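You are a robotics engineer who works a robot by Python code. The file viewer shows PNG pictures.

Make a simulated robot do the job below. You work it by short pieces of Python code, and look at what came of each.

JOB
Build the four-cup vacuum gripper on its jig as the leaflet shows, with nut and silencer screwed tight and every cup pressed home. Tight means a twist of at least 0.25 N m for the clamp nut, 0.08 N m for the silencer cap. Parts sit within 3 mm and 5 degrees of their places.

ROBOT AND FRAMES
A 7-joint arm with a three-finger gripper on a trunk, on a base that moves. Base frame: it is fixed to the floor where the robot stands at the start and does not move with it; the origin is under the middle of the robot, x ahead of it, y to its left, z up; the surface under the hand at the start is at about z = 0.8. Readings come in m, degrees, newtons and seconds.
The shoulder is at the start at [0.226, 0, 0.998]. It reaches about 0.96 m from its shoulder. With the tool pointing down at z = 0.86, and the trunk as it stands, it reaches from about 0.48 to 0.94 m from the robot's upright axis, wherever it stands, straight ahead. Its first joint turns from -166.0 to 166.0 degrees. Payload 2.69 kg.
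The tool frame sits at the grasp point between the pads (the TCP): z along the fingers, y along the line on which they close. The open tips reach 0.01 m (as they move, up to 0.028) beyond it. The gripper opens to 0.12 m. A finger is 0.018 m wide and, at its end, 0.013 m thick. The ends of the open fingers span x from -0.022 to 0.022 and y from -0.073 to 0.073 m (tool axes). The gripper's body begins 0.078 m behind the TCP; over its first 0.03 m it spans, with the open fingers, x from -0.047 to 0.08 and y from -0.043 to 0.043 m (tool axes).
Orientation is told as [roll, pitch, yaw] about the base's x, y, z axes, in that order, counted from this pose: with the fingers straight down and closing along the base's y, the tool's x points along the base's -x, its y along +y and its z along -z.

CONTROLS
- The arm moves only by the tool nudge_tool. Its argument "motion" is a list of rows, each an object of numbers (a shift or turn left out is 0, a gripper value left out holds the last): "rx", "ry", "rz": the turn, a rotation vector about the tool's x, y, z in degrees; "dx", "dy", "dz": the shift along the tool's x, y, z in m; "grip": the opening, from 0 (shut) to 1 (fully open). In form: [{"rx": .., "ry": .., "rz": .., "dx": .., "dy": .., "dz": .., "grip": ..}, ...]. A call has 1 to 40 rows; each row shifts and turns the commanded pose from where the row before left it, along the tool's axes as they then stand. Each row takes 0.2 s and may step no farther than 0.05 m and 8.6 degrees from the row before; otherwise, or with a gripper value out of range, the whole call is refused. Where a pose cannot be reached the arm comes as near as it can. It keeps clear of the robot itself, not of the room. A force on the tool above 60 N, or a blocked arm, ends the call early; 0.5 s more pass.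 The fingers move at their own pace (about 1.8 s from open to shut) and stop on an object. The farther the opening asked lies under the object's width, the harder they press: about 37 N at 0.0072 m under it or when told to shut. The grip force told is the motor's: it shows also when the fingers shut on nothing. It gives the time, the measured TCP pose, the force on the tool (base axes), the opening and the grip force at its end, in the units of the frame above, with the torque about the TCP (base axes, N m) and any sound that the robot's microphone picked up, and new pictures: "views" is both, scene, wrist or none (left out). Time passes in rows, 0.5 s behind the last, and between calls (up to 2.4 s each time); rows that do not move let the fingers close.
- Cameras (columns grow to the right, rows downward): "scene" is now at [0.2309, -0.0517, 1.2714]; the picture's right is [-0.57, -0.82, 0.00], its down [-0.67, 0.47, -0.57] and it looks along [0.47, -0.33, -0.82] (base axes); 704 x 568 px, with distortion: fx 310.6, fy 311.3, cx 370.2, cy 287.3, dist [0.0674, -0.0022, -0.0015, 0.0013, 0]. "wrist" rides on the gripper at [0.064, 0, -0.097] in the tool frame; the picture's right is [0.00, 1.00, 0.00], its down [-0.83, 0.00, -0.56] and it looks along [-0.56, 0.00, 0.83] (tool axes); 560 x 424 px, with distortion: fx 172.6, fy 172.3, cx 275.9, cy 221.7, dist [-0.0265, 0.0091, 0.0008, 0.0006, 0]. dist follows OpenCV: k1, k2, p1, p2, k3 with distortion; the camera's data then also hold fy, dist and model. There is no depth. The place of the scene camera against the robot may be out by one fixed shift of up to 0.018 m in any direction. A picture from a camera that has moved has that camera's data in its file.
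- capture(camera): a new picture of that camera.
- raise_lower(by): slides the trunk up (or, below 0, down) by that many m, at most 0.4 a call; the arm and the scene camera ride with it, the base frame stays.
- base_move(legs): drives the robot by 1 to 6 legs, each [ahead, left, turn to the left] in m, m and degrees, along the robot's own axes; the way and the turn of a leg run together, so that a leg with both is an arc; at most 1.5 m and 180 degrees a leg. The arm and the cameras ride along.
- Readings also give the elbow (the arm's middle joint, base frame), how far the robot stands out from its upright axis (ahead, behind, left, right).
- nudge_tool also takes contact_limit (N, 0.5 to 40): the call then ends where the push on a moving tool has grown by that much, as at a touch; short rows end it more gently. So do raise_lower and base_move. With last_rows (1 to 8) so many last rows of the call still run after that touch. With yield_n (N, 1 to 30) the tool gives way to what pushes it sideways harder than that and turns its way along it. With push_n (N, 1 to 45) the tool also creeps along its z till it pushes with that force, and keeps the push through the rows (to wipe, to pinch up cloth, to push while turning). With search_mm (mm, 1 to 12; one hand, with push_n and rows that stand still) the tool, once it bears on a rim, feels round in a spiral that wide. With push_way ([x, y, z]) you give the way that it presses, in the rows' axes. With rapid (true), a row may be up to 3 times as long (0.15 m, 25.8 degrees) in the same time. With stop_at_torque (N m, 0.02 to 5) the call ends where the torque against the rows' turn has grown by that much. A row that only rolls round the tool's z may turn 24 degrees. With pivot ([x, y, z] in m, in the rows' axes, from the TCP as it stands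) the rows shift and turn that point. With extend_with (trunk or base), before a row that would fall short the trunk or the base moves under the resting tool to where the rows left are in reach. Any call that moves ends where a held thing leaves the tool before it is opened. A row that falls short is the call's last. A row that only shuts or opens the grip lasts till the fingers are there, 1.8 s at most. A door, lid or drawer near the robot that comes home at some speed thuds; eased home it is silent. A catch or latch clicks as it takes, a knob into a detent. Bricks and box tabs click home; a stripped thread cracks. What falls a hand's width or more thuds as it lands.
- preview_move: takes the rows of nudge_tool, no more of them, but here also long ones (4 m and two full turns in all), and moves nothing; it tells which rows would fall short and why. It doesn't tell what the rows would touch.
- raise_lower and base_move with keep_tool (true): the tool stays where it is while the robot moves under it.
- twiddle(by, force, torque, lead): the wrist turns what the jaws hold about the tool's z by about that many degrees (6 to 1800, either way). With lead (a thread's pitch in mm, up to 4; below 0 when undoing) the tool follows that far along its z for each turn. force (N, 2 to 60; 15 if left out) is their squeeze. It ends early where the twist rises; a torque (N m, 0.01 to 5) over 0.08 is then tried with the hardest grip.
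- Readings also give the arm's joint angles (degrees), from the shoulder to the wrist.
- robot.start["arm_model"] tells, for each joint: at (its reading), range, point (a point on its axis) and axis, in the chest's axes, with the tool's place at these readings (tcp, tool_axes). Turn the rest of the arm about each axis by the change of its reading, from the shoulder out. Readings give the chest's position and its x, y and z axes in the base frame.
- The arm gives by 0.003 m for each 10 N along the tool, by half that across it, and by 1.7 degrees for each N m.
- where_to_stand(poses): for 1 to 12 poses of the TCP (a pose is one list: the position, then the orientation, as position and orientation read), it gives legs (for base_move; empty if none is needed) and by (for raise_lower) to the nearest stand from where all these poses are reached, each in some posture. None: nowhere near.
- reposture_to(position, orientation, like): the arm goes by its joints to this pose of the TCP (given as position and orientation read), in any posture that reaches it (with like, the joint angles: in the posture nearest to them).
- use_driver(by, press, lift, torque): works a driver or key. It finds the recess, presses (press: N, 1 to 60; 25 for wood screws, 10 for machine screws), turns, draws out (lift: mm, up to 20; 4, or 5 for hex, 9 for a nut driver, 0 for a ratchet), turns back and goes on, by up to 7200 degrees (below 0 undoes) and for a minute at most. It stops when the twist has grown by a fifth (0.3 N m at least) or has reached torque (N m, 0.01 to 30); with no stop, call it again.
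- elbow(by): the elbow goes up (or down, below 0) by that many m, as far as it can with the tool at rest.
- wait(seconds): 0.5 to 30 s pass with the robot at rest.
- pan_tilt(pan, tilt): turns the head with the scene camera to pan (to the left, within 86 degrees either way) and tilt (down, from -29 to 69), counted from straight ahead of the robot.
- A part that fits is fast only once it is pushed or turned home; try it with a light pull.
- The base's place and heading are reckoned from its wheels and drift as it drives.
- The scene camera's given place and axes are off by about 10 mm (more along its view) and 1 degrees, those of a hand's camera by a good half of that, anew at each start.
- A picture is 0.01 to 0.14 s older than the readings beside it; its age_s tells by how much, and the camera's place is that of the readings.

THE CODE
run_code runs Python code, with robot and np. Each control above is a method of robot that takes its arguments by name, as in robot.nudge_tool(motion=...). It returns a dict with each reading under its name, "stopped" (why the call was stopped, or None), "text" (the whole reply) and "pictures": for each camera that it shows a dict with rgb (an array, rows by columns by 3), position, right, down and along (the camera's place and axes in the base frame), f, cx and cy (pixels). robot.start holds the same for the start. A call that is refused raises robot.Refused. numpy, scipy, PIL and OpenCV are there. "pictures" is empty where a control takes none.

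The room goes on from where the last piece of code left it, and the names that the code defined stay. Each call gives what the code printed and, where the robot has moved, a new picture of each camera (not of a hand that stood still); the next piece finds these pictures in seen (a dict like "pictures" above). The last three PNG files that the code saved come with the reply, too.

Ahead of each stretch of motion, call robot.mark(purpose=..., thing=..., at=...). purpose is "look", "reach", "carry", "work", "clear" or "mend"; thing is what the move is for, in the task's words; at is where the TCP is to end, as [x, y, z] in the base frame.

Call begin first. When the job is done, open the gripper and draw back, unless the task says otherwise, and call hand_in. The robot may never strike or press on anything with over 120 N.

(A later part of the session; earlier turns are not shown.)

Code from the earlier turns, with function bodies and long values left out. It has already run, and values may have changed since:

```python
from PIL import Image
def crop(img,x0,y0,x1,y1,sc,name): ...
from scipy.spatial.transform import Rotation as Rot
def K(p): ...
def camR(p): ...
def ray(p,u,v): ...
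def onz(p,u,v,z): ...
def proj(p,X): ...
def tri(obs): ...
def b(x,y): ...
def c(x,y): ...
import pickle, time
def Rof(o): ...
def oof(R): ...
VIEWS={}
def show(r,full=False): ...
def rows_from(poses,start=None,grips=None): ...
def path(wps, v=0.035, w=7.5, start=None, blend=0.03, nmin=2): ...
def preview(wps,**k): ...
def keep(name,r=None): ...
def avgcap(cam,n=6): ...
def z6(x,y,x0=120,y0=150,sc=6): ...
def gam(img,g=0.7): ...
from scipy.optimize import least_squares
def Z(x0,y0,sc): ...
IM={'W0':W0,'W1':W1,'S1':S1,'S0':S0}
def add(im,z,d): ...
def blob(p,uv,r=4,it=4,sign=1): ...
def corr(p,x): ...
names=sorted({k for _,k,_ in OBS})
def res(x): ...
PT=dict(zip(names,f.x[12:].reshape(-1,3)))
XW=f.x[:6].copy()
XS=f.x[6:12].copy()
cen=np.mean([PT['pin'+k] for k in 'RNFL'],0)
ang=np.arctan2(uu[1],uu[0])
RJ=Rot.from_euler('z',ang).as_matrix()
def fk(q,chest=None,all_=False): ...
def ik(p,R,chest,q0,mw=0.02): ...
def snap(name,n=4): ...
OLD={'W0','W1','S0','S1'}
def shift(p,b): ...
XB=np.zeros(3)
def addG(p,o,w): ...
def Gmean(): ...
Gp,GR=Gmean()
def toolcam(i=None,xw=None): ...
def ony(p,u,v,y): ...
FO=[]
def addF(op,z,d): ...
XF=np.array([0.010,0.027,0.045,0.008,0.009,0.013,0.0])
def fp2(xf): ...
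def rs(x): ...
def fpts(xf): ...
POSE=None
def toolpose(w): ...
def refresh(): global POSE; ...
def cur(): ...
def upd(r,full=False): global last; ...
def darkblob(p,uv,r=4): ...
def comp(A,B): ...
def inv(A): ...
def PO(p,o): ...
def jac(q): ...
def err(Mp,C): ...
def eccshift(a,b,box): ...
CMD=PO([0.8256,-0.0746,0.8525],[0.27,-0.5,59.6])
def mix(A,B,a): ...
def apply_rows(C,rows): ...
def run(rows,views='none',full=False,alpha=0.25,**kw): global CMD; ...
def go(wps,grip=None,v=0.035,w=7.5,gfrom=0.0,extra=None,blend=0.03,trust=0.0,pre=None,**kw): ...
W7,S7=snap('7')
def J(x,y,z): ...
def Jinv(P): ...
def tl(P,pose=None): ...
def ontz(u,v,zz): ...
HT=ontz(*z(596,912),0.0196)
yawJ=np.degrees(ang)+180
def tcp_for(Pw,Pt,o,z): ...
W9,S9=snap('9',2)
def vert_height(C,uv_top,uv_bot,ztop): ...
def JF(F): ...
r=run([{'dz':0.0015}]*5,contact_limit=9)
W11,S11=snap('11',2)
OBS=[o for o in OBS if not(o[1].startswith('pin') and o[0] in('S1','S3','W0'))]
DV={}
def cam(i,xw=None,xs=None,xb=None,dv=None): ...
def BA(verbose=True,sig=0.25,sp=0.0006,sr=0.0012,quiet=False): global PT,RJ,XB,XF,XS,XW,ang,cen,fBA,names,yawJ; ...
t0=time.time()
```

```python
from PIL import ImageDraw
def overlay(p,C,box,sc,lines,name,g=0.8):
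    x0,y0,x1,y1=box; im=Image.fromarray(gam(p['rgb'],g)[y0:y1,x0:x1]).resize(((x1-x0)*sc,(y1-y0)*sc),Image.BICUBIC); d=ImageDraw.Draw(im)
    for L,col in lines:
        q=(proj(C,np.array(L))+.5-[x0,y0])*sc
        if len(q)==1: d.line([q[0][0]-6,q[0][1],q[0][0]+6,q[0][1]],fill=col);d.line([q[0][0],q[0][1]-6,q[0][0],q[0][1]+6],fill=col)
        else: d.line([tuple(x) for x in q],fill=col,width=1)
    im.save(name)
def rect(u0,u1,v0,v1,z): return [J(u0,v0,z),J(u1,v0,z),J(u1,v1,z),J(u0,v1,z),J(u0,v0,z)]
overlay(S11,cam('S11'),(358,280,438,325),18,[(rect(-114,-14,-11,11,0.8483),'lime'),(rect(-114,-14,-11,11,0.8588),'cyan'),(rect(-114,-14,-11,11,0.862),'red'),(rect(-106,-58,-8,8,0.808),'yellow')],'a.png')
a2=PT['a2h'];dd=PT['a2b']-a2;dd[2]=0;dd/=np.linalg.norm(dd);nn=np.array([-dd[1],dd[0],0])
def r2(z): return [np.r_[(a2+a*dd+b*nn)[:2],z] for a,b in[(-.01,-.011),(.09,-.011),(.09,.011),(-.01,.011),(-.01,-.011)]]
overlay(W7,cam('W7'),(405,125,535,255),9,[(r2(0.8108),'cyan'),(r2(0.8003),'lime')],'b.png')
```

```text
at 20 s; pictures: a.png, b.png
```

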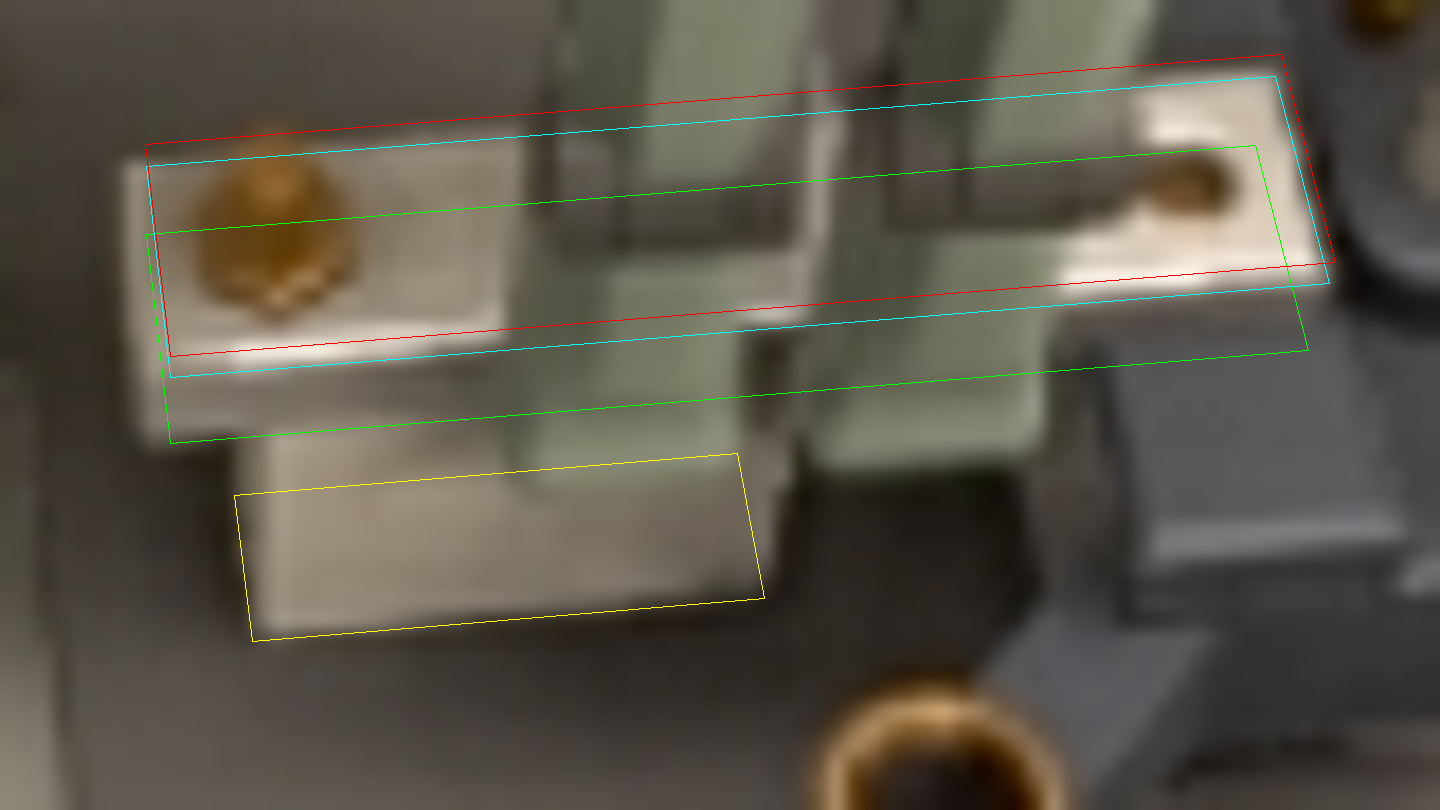

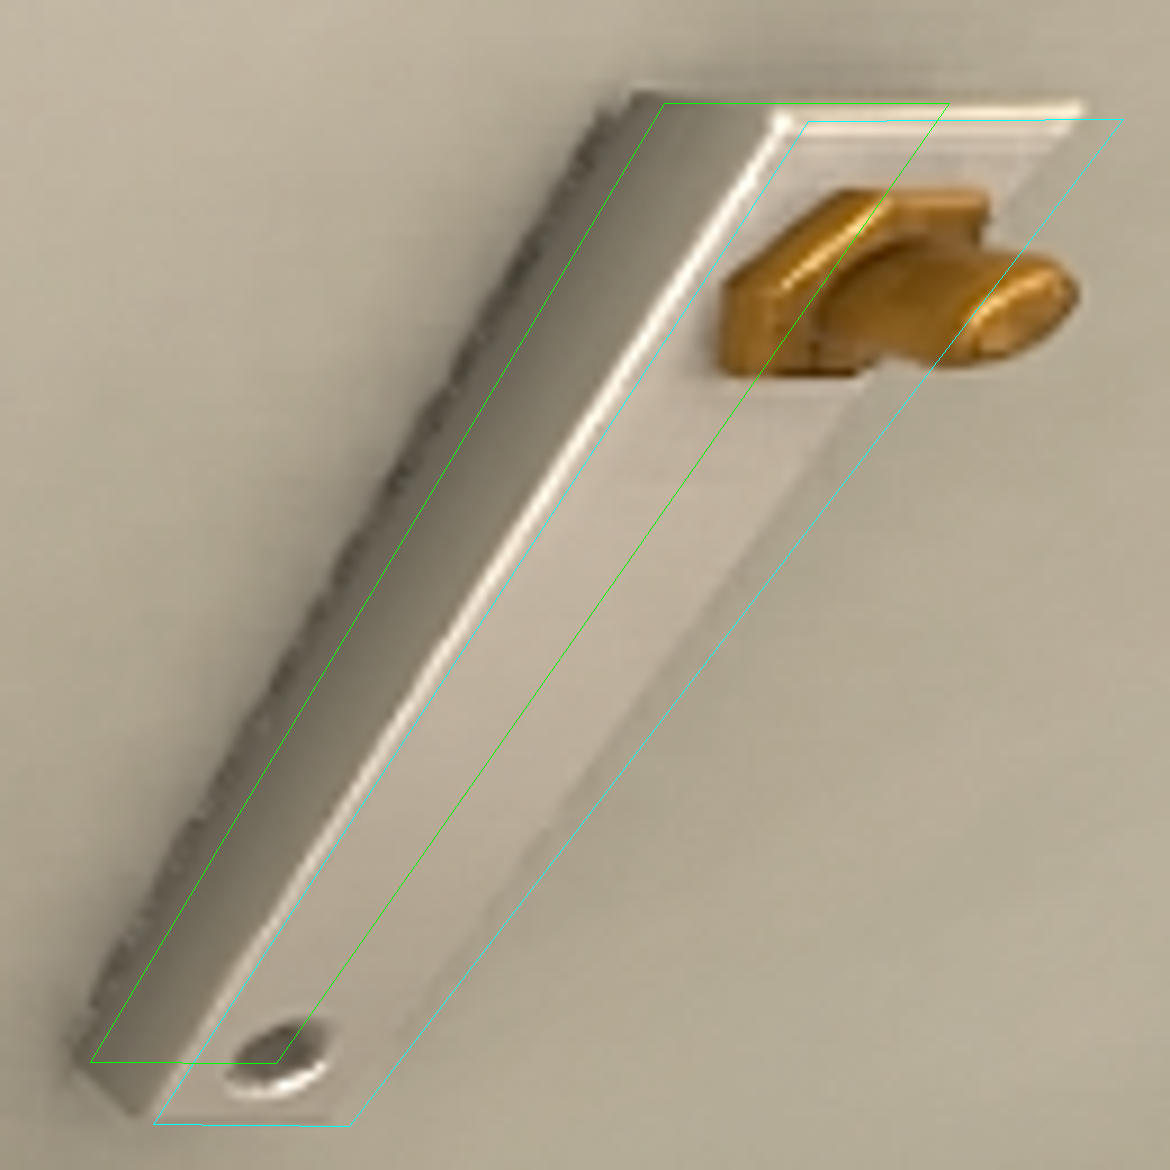

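```python
robot.mark(purpose='clear',thing='first long white arm',at=[float(POSE[0][0]),float(POSE[0][1]),0.91])
r=run([{'grip':0.31}])
a2=PT['a2h'];dd=PT['a2b']-a2;dd[2]=0;dd/=np.linalg.norm(dd);g=a2+0.040*dd;yw=np.degrees(np.arctan2(-dd[1],-dd[0]));print(g,yw)
robot.mark(purpose='reach',thing='second long white arm',at=[float(g[0]),float(g[1]),0.832])
p0=CMD[0]
r=go([([p0[0],p0[1],0.908],yawJ),(J(-150,20,0.925),60),([g[0]-0.01,g[1]-0.012,0.885],yw),([g[0],g[1],0.853],yw)],v=0.035,blend=0.02,extra=[{}])
W12,S12=snap('12',3)
crop(gam(W12['rgb'],0.85),200,90,360,270,7,'a.png')
crop(gam(S12['rgb'],0.8),355,265,475,345,12,'b.png')
```

```text
t 21.2 F [0.5, -0.1, -0.3] T [0.03, -0.01, 0.01] open 0.0369 gf 0.1 stop None q [-19.9, 109.5, 75.1, 135.1, 66.0, 86.4, 2.1]
    {'mean force': [0.55, 0.0, 0.13], "joints allow a turn about the tool's z of": [180.0, -180.0]}
   pose [ 0.479  -0.2134  0.882 ] [-0.14 -0.11 60.98]
   meas-cmd [-0.01  0.02  0.01  0.01  0.    0.01]
[0.7021 0.0021 0.8108] 59.32262278205753
t 24.3 F [-0.6, 0.0, 0.4] T [0.0, 0.0, 0.01] open 0.0369 gf 0.0 stop None q [-54.8, 96.3, 79.4, 118.4, 79.3, 96.2, 55.9]
    {"joints allow a turn about the tool's z of": [110.0, -230.0]}
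   pose [0.7029 0.0025 0.8516] [-0.2   0.06 59.29]
   meas-cmd [ 0.75  0.46 -1.4  -0.15 -0.14 -0.03]
at 24 s; pictures: scene, wrist, a.png, b.png
```

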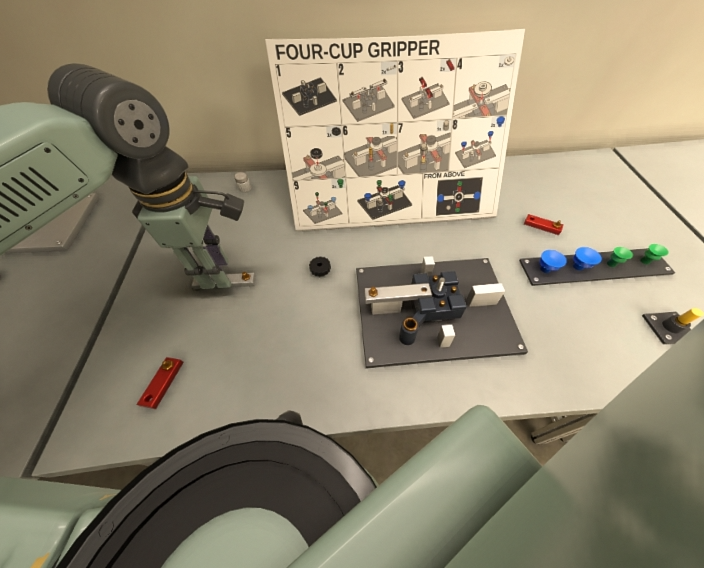

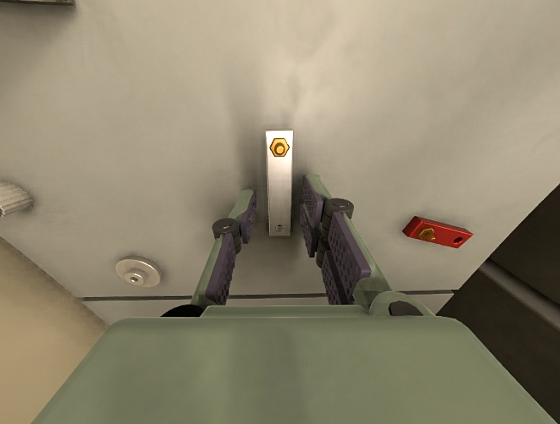

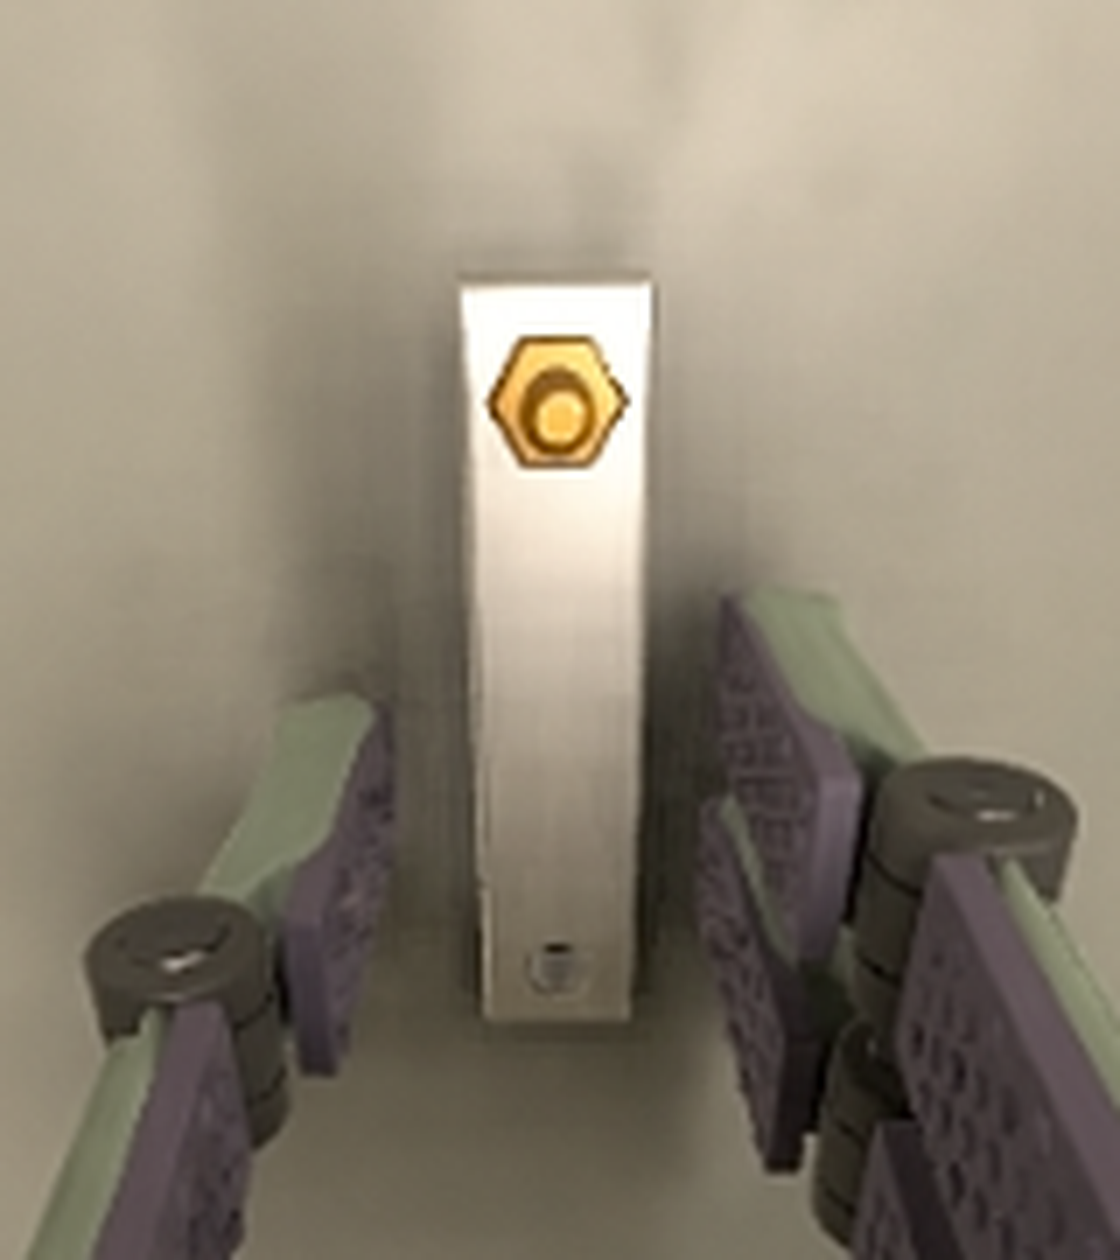

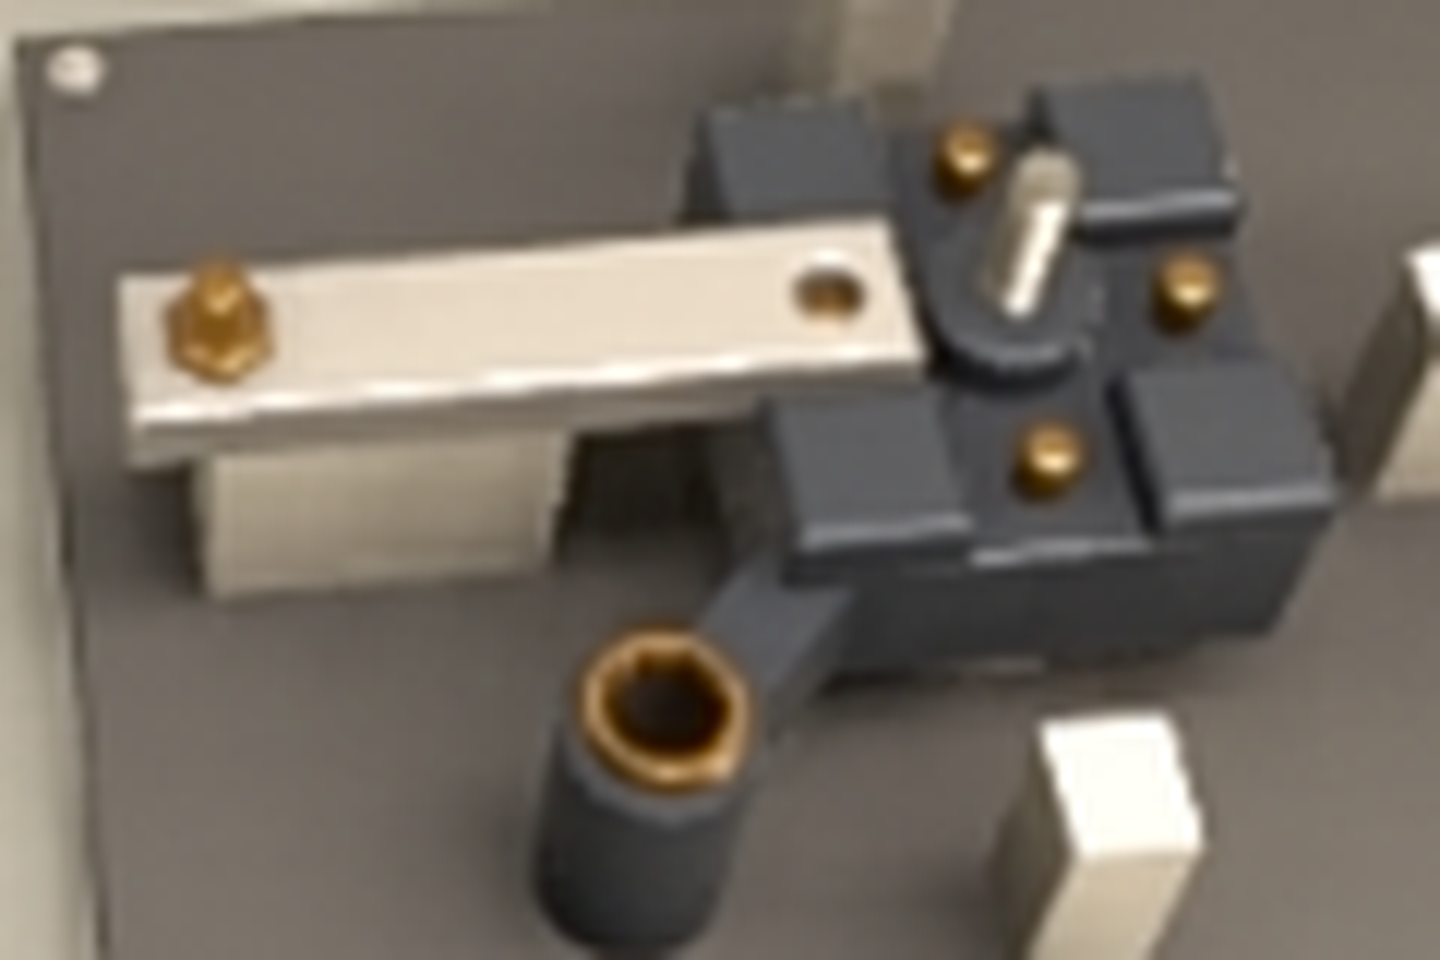

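```python
print(S11['position'],S12['position'],S11['along'],S12['along'],proj(cam('S12'),PT['port']),Z(355,265,12)(667,704))
z=Z(200,90,7);C=cam('W12')
for k,xy,zz in [('hole',(557,968),.811),('c1',(458,277),.811),('c2',(654,277),.811),('c3',(484,1022),.811),('c4',(630,1022),.811),('barb',(559,415),.8226)]:
    X=onz(C,*z(*xy),zz); print(k,X,np.round(tl(X)*1e3,1))
r=go([([g[0],g[1],0.8325],yw)],v=0.008,contact_limit=6)
if not r['stopped']: r=run([{'grip':0.10},{}])
W13,S13=snap('13',3)
crop(gam(W13['rgb'],0.85),200,80,360,280,6,'a.png')
```

```text
[ 0.2905 -0.0116  1.2708] [ 0.2905 -0.0117  1.269 ] [ 0.4713 -0.3258 -0.8196] [ 0.4713 -0.3257 -0.8196] [[410.0426 323.5046]] (410.0833333333333, 323.1666666666667)
hole [0.7221 0.0362 0.811 ] [-38.8   0.8  40.6]
c1 [ 0.685  -0.0478  0.811 ] [ 52.4 -10.2  40.7]
c2 [ 0.6671 -0.037   0.811 ] [52.3 10.7 40.6]
c3 [0.7368 0.0393 0.811 ] [-48.9 -10.3  40.6]
c4 [0.7177 0.0507 0.811 ] [-49.   12.   40.5]
barb [ 0.6819 -0.0321  0.8226] [40.5  0.5 29. ]
t 25.9 F [0.2, 0.7, -0.2] T [0.02, -0.04, 0.0] open 0.0369 gf 0.1 stop None q [-55.0, 95.0, 81.6, 119.3, 81.5, 94.8, 55.7]
    {"joints allow a turn about the tool's z of": [110.0, -230.0]}
   pose [0.7034 0.0025 0.8309] [-0.09  0.02 59.25]
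   meas-cmd [ 1.26  0.48 -1.56 -0.06 -0.06 -0.07]
t 27.0 F [0.7, 0.1, 0.1] T [0.05, 0.03, -0.01] open 0.0219 gf 33.3 stop None q [-54.9, 95.1, 81.7, 119.1, 81.4, 94.9, 55.6]
    {'mean force': [-0.25, 0.06, -0.07], "joints allow a turn about the tool's z of": [110.0, -230.0]}
   pose [0.7032 0.0033 0.8323] [ 0.08  0.01 59.34]
   meas-cmd [0.73 1.07 0.15 0.05 0.09 0.03]
at 27 s; pictures: scene, wrist, a.png
```

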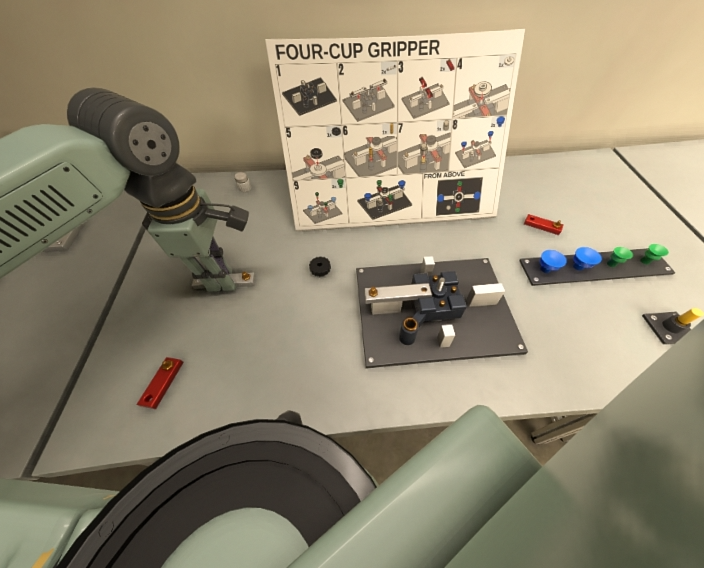

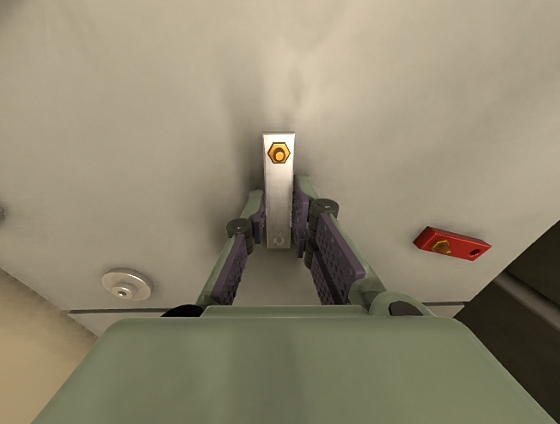

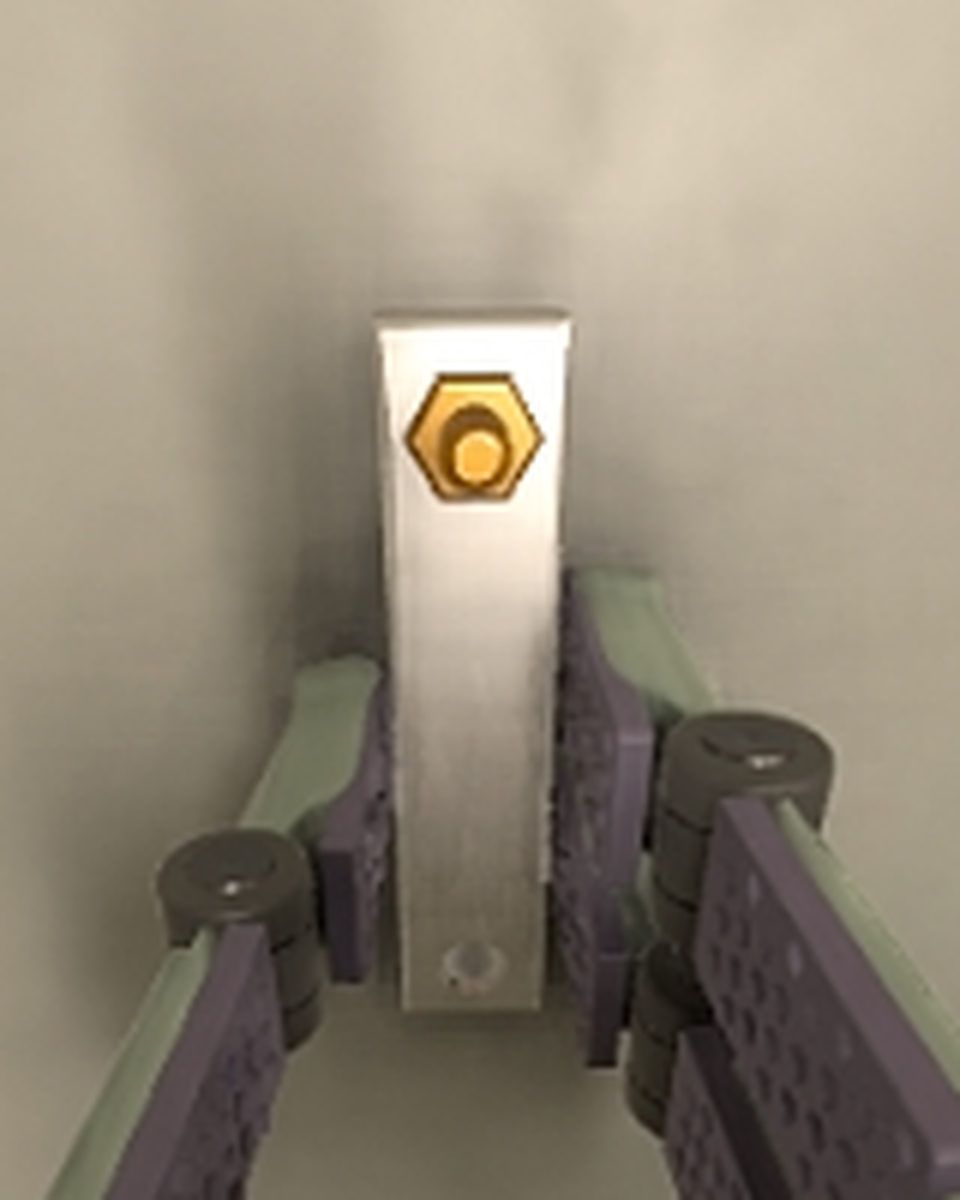

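```python
def tile(items,name,sc=8):
    ims=[Image.fromarray(gam(p['rgb'],0.85)[y0:y0+h,x0:x0+w]).resize((w*sc,h*sc),Image.LANCZOS) for p,x0,y0,w,h in items]
    Wd=max(i.width for i in ims); out=Image.new('RGB',(Wd,sum(i.height for i in ims))); y=0
    for i in ims: out.paste(i,(0,y)); y+=i.height
    out.save(name)
tile([(W12,395,205,100,55),(W13,405,215,100,55)],'a.png',10)
tile([(W12,100,245,70,50),(W13,90,260,70,50)],'b.png',10)
tile([(W7,100,175,180,130)],'c.png',7)
```

```text
at 27 s; pictures: a.png, b.png, c.png
```

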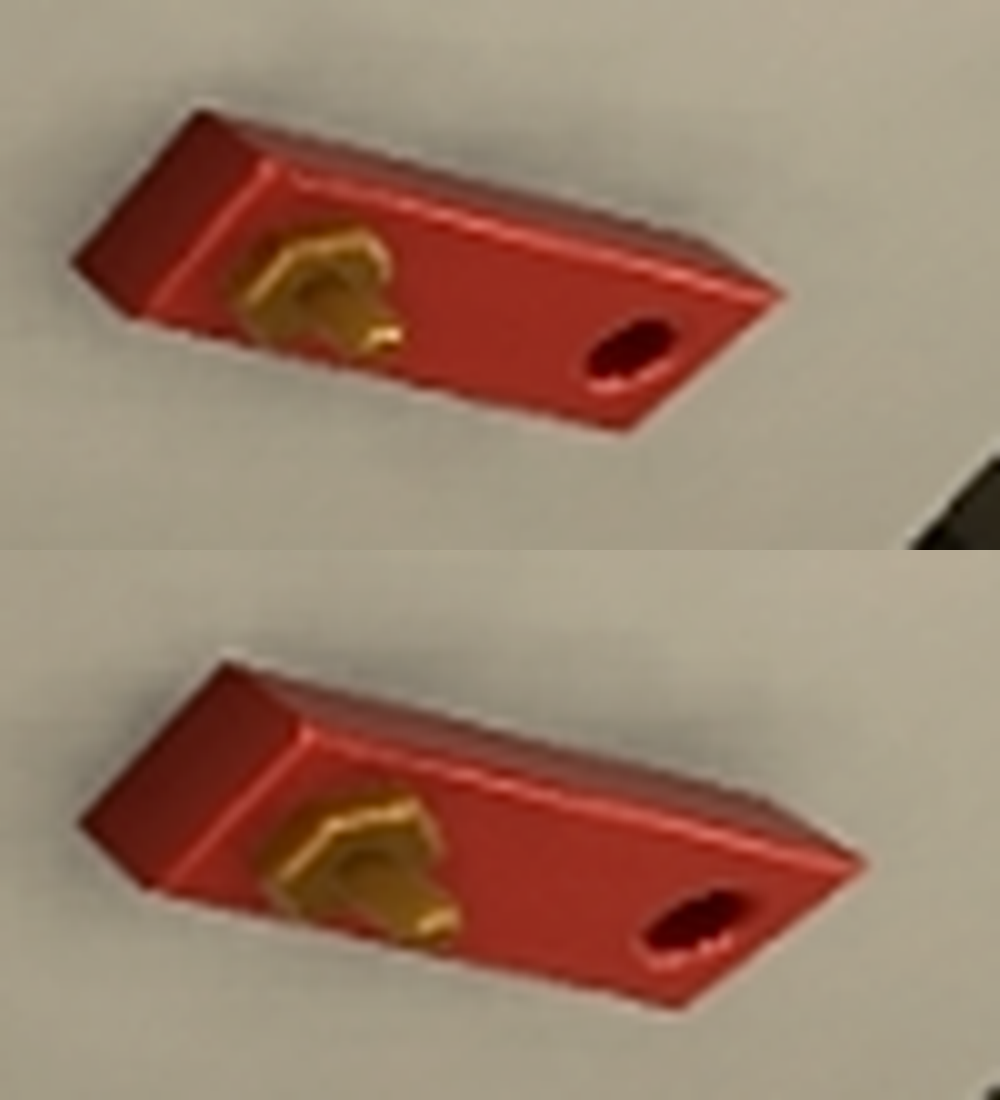

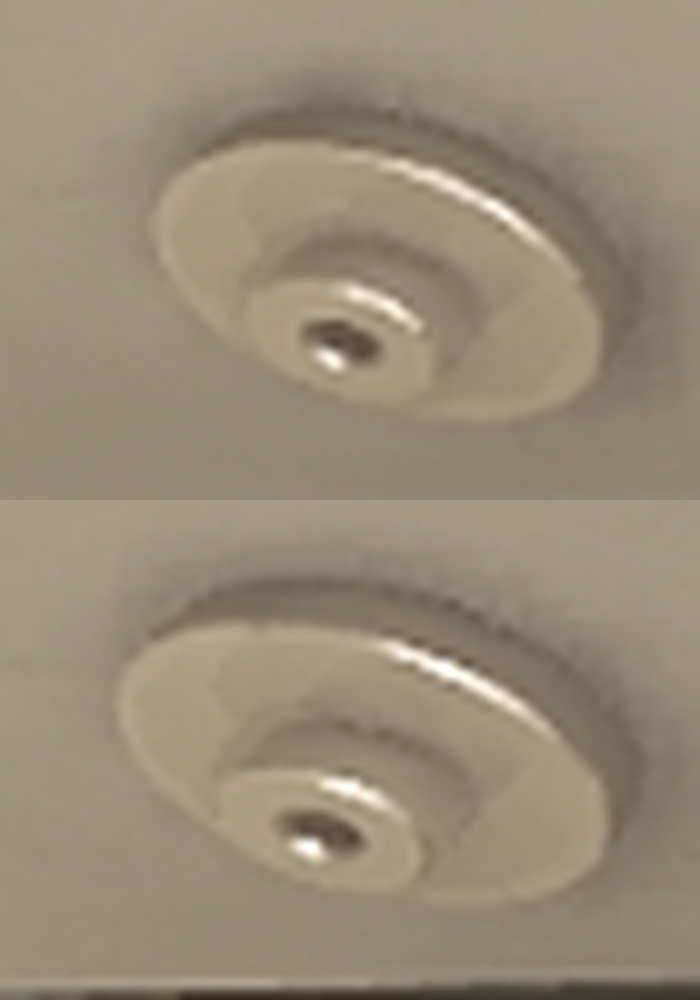

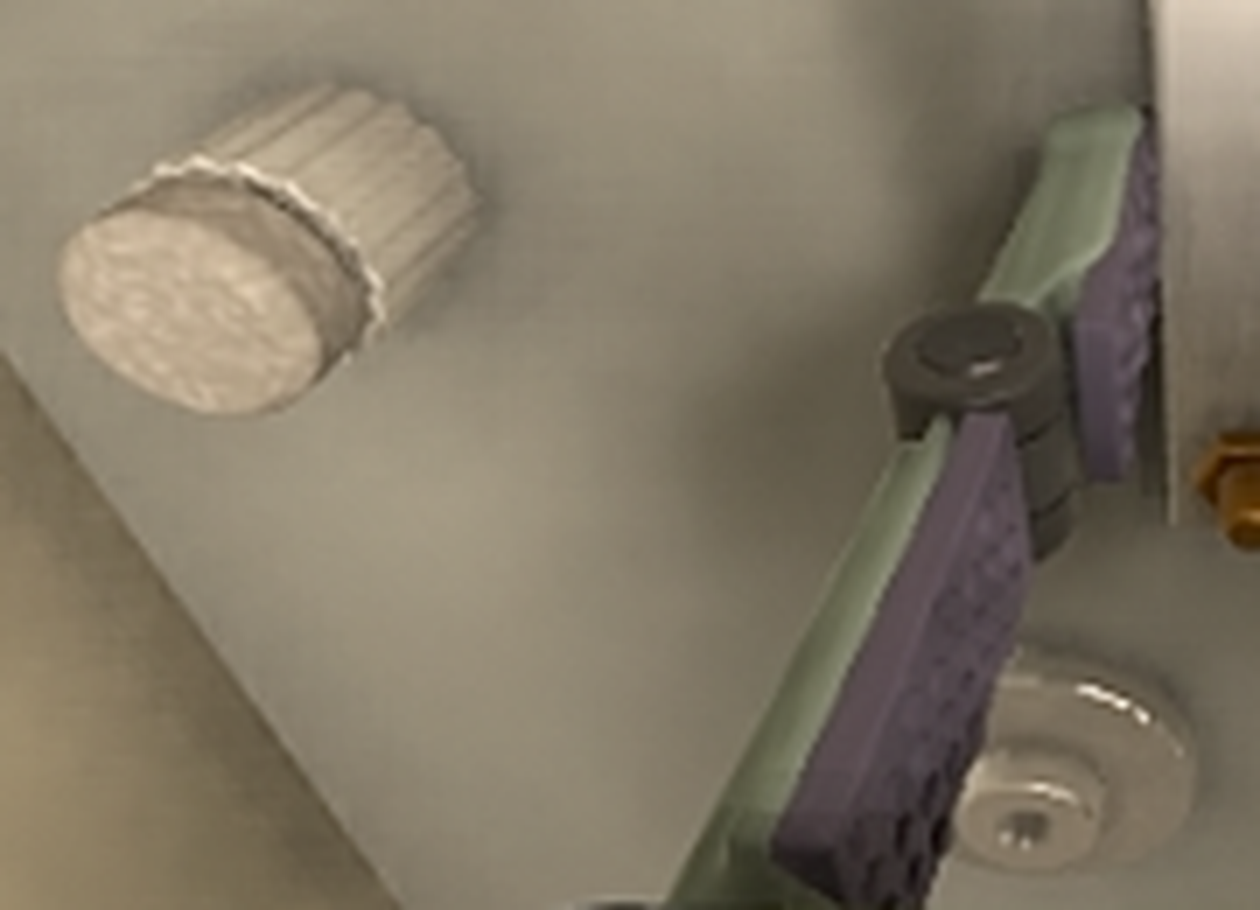

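```python
add('W12',Z(395,205,10),dict(r1h=(630,353),r1b=(385,338),r1c1=(787,294),r1c2=(630,433),r1c3=(268,165)))
add('W13',Z(405,215-55,10),dict(r1h=(695,927),r1b=(438,925),r1c1=(870,862),r1c2=(680,1012),r1c3=(303,730)))
add('S3',Z(130,160,5),dict(r1c1=(131,1243),r1c2=(37,1222),r1c3=(262,1012)))
add('W12',Z(100,245,10),dict(washh=(338,346)));add('W13',Z(90,210,10),dict(washh=(319,838)))
add('W12',Z(200,90,7),dict(a2h=(557,968),a2b=(559,415)))
add('W7',Z(100,175,7),dict(captop=(192,310),washh=(1023,829)));add('W7',Z(405,125,9),dict(a2h=(278,1058),a2b=(1020,305)))
OBS=[o for o in OBS if not(o[1] in('r1c1','r1c2','r1c3') and o[0]=='S3')]
BA(['a2h','a2b','r1h','r1b','r1c1','r1c2','r1c3','washh','captop','Lh','Lb','Lfi','stud','port','nut'])
z=Z(200,80,6)
for zz in(0.020,0.0215):
  for k,xy,dz in [('hole',(473,963),0),('c1',(374,313),0),('c2',(575,313),0),('c3',(403,1009),0),('c4',(541,1009),0),('barb',(477,457),-.012)]: print(k,np.round(ontz(*z(*xy),zz+dz)*1e3,1),end=' ')
  print()
for zz in(0.020,0.0215):
  for k,xy in dict(hole=(477,436),c1=(375,338),c2=(575,338),c3=(402,1020),c4=(541,1020)).items(): print(k,np.round(ontz(*z(*xy),zz)*1e3,1),end=' ')
  print()
```

```text
XW [-0.5944  2.157  -7.9566] [ 0.1001 -0.3165  0.4685] sd [0.2177 0.3601 0.7301] [0.076  0.0796 0.0754] 
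XS [ 8.7993 10.5221  7.7711] [ 0.3819  0.6221 -0.0835] XB [ 0.3291  0.1185 -0.1936] 
XF [ 9.742  28.3517 46.3445  8.733   8.5418 13.1136  0.3127] frms 0.47208246322316727 cam in tool [  65.6727   -1.934  -104.6406]
  W0 31 rms 0.28 dv [-0.  -0.2  0.1] [-0.05 -0.   -0.02] [('Nri', [-1.0, -0.2])]
  W1 32 rms 0.22 dv [-0.6 -0.4  0.8] [-0.02  0.    0.05] []
  S1 38 rms 0.17 dv [-0.  0.  0.] [-0.    0.01  0.  ] []
  S0 1 rms 0.14 dv [0.1 0.  0. ] [ 0.   -0.01 -0.  ] []
  W2 24 rms 0.19 dv [-0.2 -0.7  0.2] [-0.01  0.03  0.1 ] []
  W3 7 rms 0.11 dv [0.1 0.5 0.2] [ 0.   -0.01  0.04] []
  S3 36 rms 0.15 dv [ 0.  -0.1 -0. ] [ 0. -0.  0.] []
  W4 4 rms 0.16 dv [0.1 0.5 0.1] [ 0.01 -0.02 -0.15] []
  S4 5 rms 0.2 dv [ 0. -0.  0.] [-0.   -0.01  0.  ] []
  W6 4 rms 0.19 dv [ 0.5 -0.6 -0.5] [-0.01 -0.02  0.  ] []
  W7 4 rms 0.21 dv [-0.4  0.4  0.4] [-0.   -0.02  0.07] []
  W8 11 rms 0.14 dv [-0.2  0.6 -0.3] [ 0.03 -0.01 -0.02] []
  W9 16 rms 0.13 dv [ 0.3  0.2 -0.6] [ 0.02  0.   -0.06] []
  W11 22 rms 0.09 dv [ 0.9  0.4 -0.4] [-0.    0.01 -0.07] []
  S11 9 rms 0.18 dv [-0.1  0.  -0.1] [ 0.    0.01 -0.  ] []
  W12 8 rms 0.18 dv [ 0.2 -0.1  0.4] [0.02 0.05 0.  ] []
  W13 6 rms 0.09 dv [-0.4 -1.1 -0.3] [-0.02  0.02 -0.01] []
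[ 0.4488 -0.2689  0.8558] -119.04067894970893
Lb [ 0.5001 -0.1781  0.8728] [-104.3    0.8  872.8]
Lfi [ 0.4837 -0.2219  0.8482] [-58.1   7.7 848.2]
Lh [ 0.4604 -0.248   0.8592] [-23.9   0.  859.2]
a2b [ 0.682  -0.0321  0.8224] [-320.3   88.9  822.4]
a2h [0.723  0.0371 0.8102] [-400.6   91.2  810.2]
captop [ 0.9313 -0.1293  0.8312] [-356.3  354.1  831.2]
nut [ 0.6325 -0.1525  0.8141] [-191.   104.1  814.1]
port [ 0.4273 -0.1941  0.8543] [-55.  -55.1 854.3]
r1b [0.5904 0.1227 0.8207] [-411.2  -66.3  820.7]
r1c1 [0.5444 0.1543 0.8085] [-416.4 -121.9  808.5]
r1c2 [0.5591 0.1709 0.8077] [-438.  -117.1  807.7]
r1c3 [0.5901 0.1102 0.805 ] [-400.1  -60.5  805. ]
r1h [0.5604 0.153  0.8101] [-423.1 -107.3  810.1]
stud [ 0.4489 -0.2688  0.8828] [ -0.1   0.  882.8]
washh [0.9245 0.007  0.8147] [-472.2  281.9  814.7]
hole [-38.1  -0.2  20. ] c1 [ 52.8 -11.1  20. ] c2 [52.7 10.6 20. ] c3 [-47.6 -11.4  20. ] c4 [-47.7  10.8  20. ] barb [40.4 -0.1  8. ] 
hole [-39.3  -0.2  21.5] c1 [ 52.6 -11.2  21.5] c2 [52.5 10.7 21.5] c3 [-49.  -11.5  21.5] c4 [-49.1  10.9  21.5] barb [40.1 -0.1  9.5] 
hole [40.   0.1 20. ] c1 [ 50.3 -11.1  20. ] c2 [50.2 10.7 20. ] c3 [-50.  -11.7  20. ] c4 [-50.1  10.9  20. ] 
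hole [39.7  0.1 21.5] c1 [ 50.1 -11.2  21.5] c2 [50.  10.9 21.5] c3 [-51.4 -11.8  21.5] c4 [-51.5  11.   21.5]
at 27 s; pictures: none, as the robot has not moved
```

```python
HT=np.array([-0.0397,-0.0001,0.022])
t=tcp_for(J(24.1,0,0),HT,yawJ,0.896)
robot.mark(purpose='carry',thing='second long white arm',at=[float(t[0]),float(t[1]),0.882])
p0=CMD[0]
r=go([([p0[0],p0[1],0.855],yw),(J(-270,55,0.915),60),(J(-130,10,0.942),yawJ),(J(50,0,0.942),yawJ),([t[0],t[1],0.918],yawJ),(t,yawJ)],v=0.04,blend=0.02,extra=[{}])
W14,S14=snap('14',3)
print(Jinv(POSE[0]+POSE[1]@HT))
def marks(i,box,sc,name,keys=None,lines=[]):
    C=cam(i);overlay(IM[i],C,box,sc,[([PT[k]],'lime') for k in (keys or names)]+lines,name,0.85)
marks('W14',(160,90,400,300),6,'a.png')
```

```text
t 30.4 F [-0.3, 0.2, -1.3] T [0.01, -0.02, 0.0] open 0.0219 gf 33.3 stop None q [5.6, 106.8, 77.0, 122.0, 68.8, 91.5, -10.7]
    {"joints allow a turn about the tool's z of": [190.0, -170.0]}
   pose [ 0.4168 -0.3255  0.8966] [ 0.19  0.17 60.84]
   meas-cmd [-0.92 -0.84  0.59 -0.06  0.25 -0.12]
[ 25.3  -0.4 874.5]
at 30 s; pictures: scene, wrist, a.png
```

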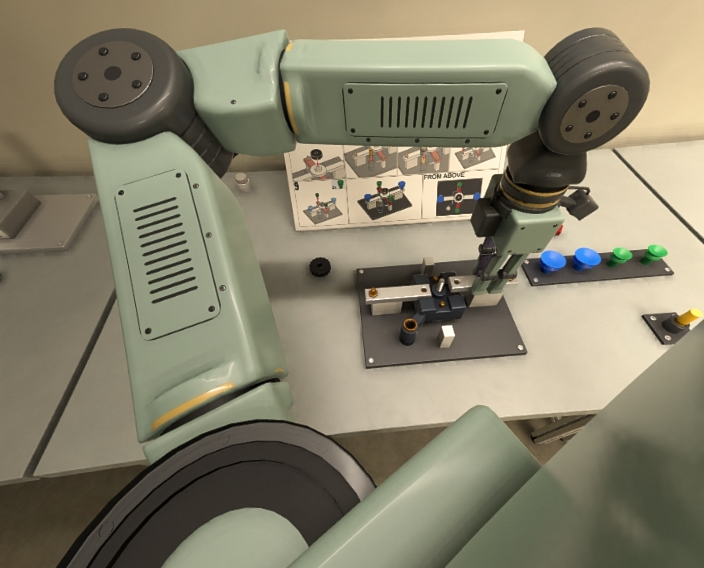

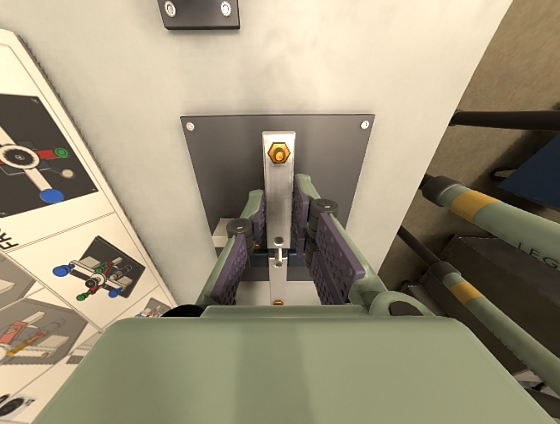

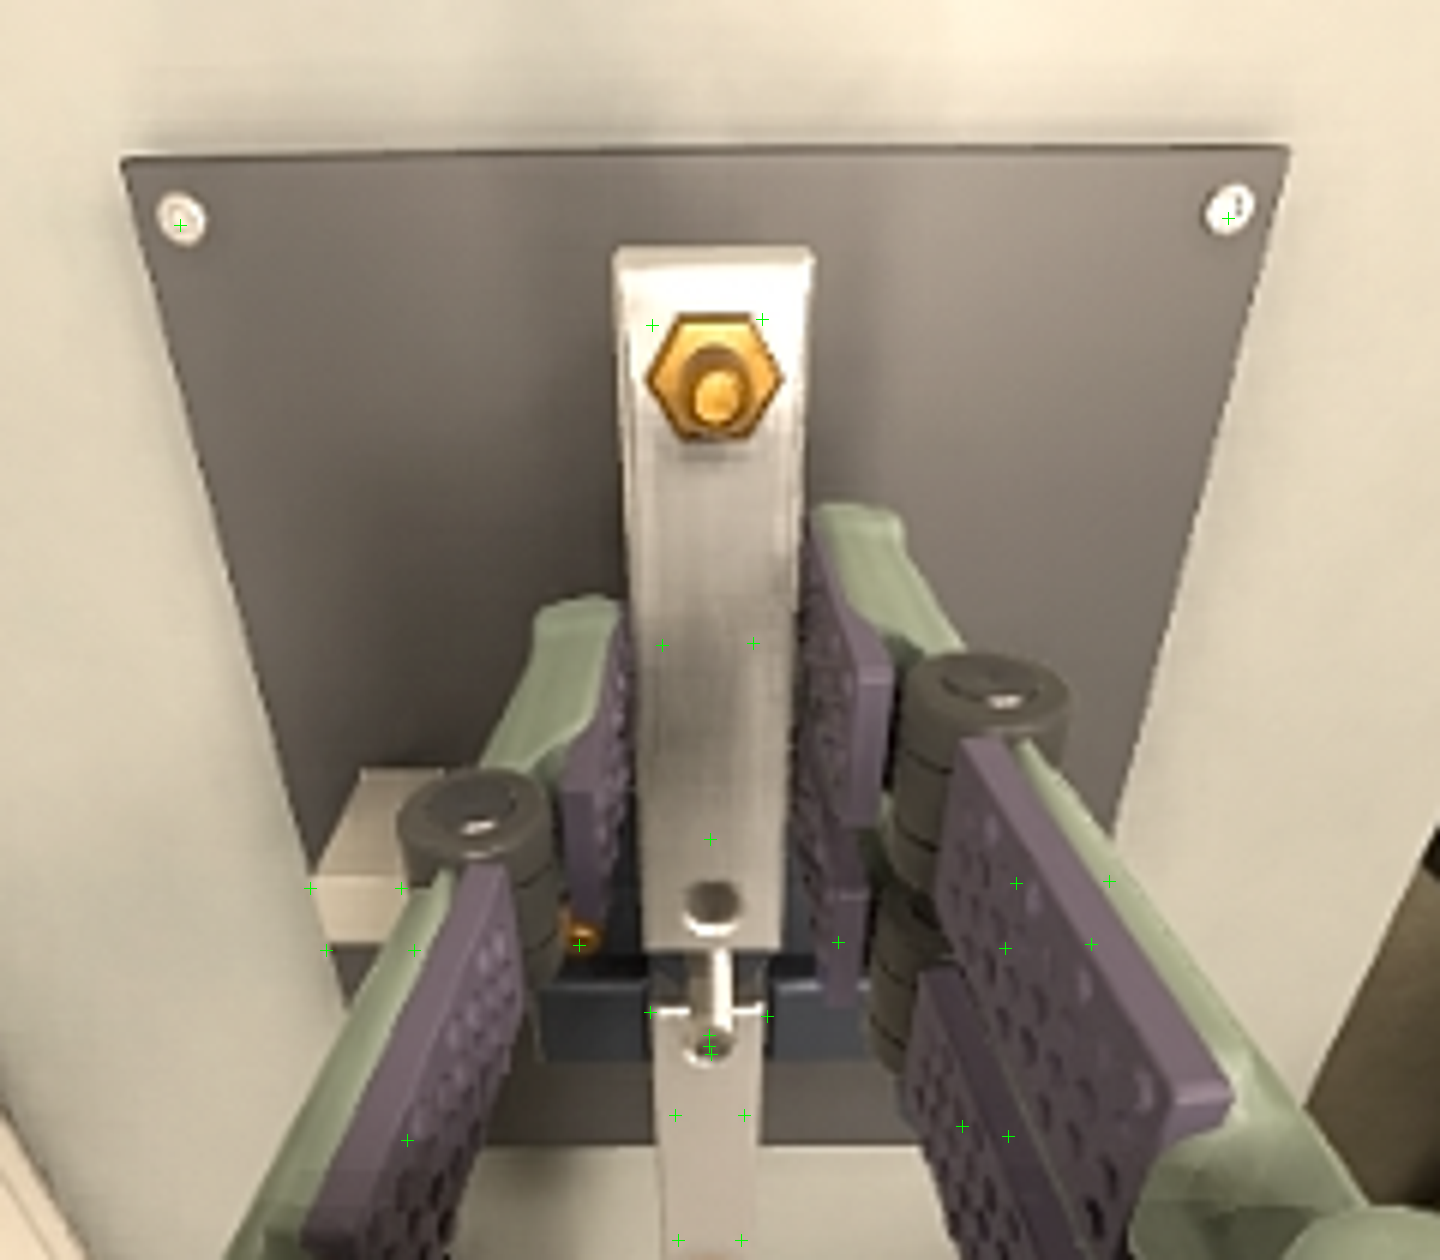

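```python
def fix(i,picks,sig=0.25,sp=0.0007,sr=0.0012,store=True,setpose=True):
    global POSE
    ks=list(picks);uv=np.array([picks[k] for k in ks]);X=np.array([PT[k] for k in ks])
    f=least_squares(lambda d:np.r_[((proj(cam(i,dv=d),X)-uv)/sig).ravel(),d[:3]/sp,d[3:]/sr],np.zeros(6),x_scale=1e-3,loss='soft_l1')
    DV[i]=f.x; print('fix',i,np.round(f.x[:3]*1e3,2),np.round(np.degrees(f.x[3:]),2),'res',{k:np.round(e,1).tolist() for k,e in zip(ks,proj(cam(i),X)-uv)})
    if store:
        for k in ks: OBS.append((i,k,np.array(picks[k])))
    P=truepose(i)
    if setpose: POSE=P
    return P
def truepose(i):
    w=IM[i];d=DV.get(i,np.zeros(6));R=Rot.from_rotvec(d[3:]).as_matrix()@camR(w)@GR.T; return np.array(w['position'])+d[:3]-R@Gp,R
def screws(i,keys,r=None):
    C=cam(i);out={}
    for k in keys:
        uv=proj(C,PT[k])[0];rr=max(np.linalg.norm(proj(C,PT[k]+[.0045*np.cos(a),.0045*np.sin(a),0])[0]-uv) for a in np.arange(0,6.3,.5))
        out[k]=blob(IM[i],uv,r or int(np.ceil(rr+1.3)),6)
    return out
z=Z(160,90,6)
pk=screws('W14',['sFR','sNR','cFL','cNL']);print(pk)
pk.update(Fro=z(311,877),Flo=z(328,943),pinF=z(580,936))
fix('W14',pk)
print(Jinv(POSE[0]+POSE[1]@HT),oof(POSE[1]),Jinv(CMD[0]+CMD[1]@HT),oof(CMD[1]),eccshift(W13,W14,(266,134,292,168)))
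```

```text
{'sFR': array([189.8046, 125.9441]), 'sNR': array([364.5735, 124.3673]), 'cFL': array([164.2039,  10.0954]), 'cNL': array([225.4424,   8.2832])}
fix W14 [0.45 0.89 0.87] [ 0.02 -0.05 -0.05] res {'sFR': [-0.1, -0.2], 'sNR': [-0.3, 0.1], 'cFL': [5.4, -1.2], 'cNL': [-0.3, 0.2], 'Fro': [0.2, 0.6], 'Flo': [-0.1, -0.1], 'pinF': [0.1, 0.2]}
[ 24.3  -0.3 875.4] [ 0.1555  0.1335 60.792 ] [ 24.4  -0.1 874.1] [ 0.0486  0.0434 60.9305] (0.7738133533743071, array([0.1593, 0.4781], dtype=float32))
at 30 s; pictures: none, as the robot has not moved
```

```python
OBS=[o for o in OBS if not(o[0]=='W14' and o[1]=='cFL')]
t=tcp_for(J(24.1,0,0),HT,yawJ,0.890)
r=go([(t,yawJ),([t[0],t[1],0.877],yawJ)],v=0.0025,blend=0,trust=0.3,contact_limit=8)
print(JF(r['ft_force']),Jinv(POSE[0]+POSE[1]@HT))
W15,S15=snap('15',2)
crop(gam(W15['rgb'],0.85),215,110,345,310,6,'a.png')
crop(gam(S15['rgb'],0.8),405,255,525,335,12,'b.png')
```

```text
t 32.8 F [-0.6, 0.2, 1.0] T [-0.02, -0.01, 0.02] open 0.0219 gf 33.4 stop stopped in row 10: the force on the tool changed by as much as was asked; the commanded pose now lies on the row's line, as far along as the tool got q [5.6, 106.0, 78.8, 122.9, 70.4, 90.3, -11.0]
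    {"joints allow a turn about the tool's z of": [190.0, -160.0], 'stopped in row 10': "the force on the tool changed by as much as was asked; the commanded pose now lies on the row's line, as far along as the tool got"}
   pose [ 0.417  -0.3241  0.882 ] [ 0.24  0.11 60.92]
[ 0.1 -0.6  1. ] [ 24.1  -1.  859.9]
at 33 s; pictures: scene, wrist, a.png, b.png
```

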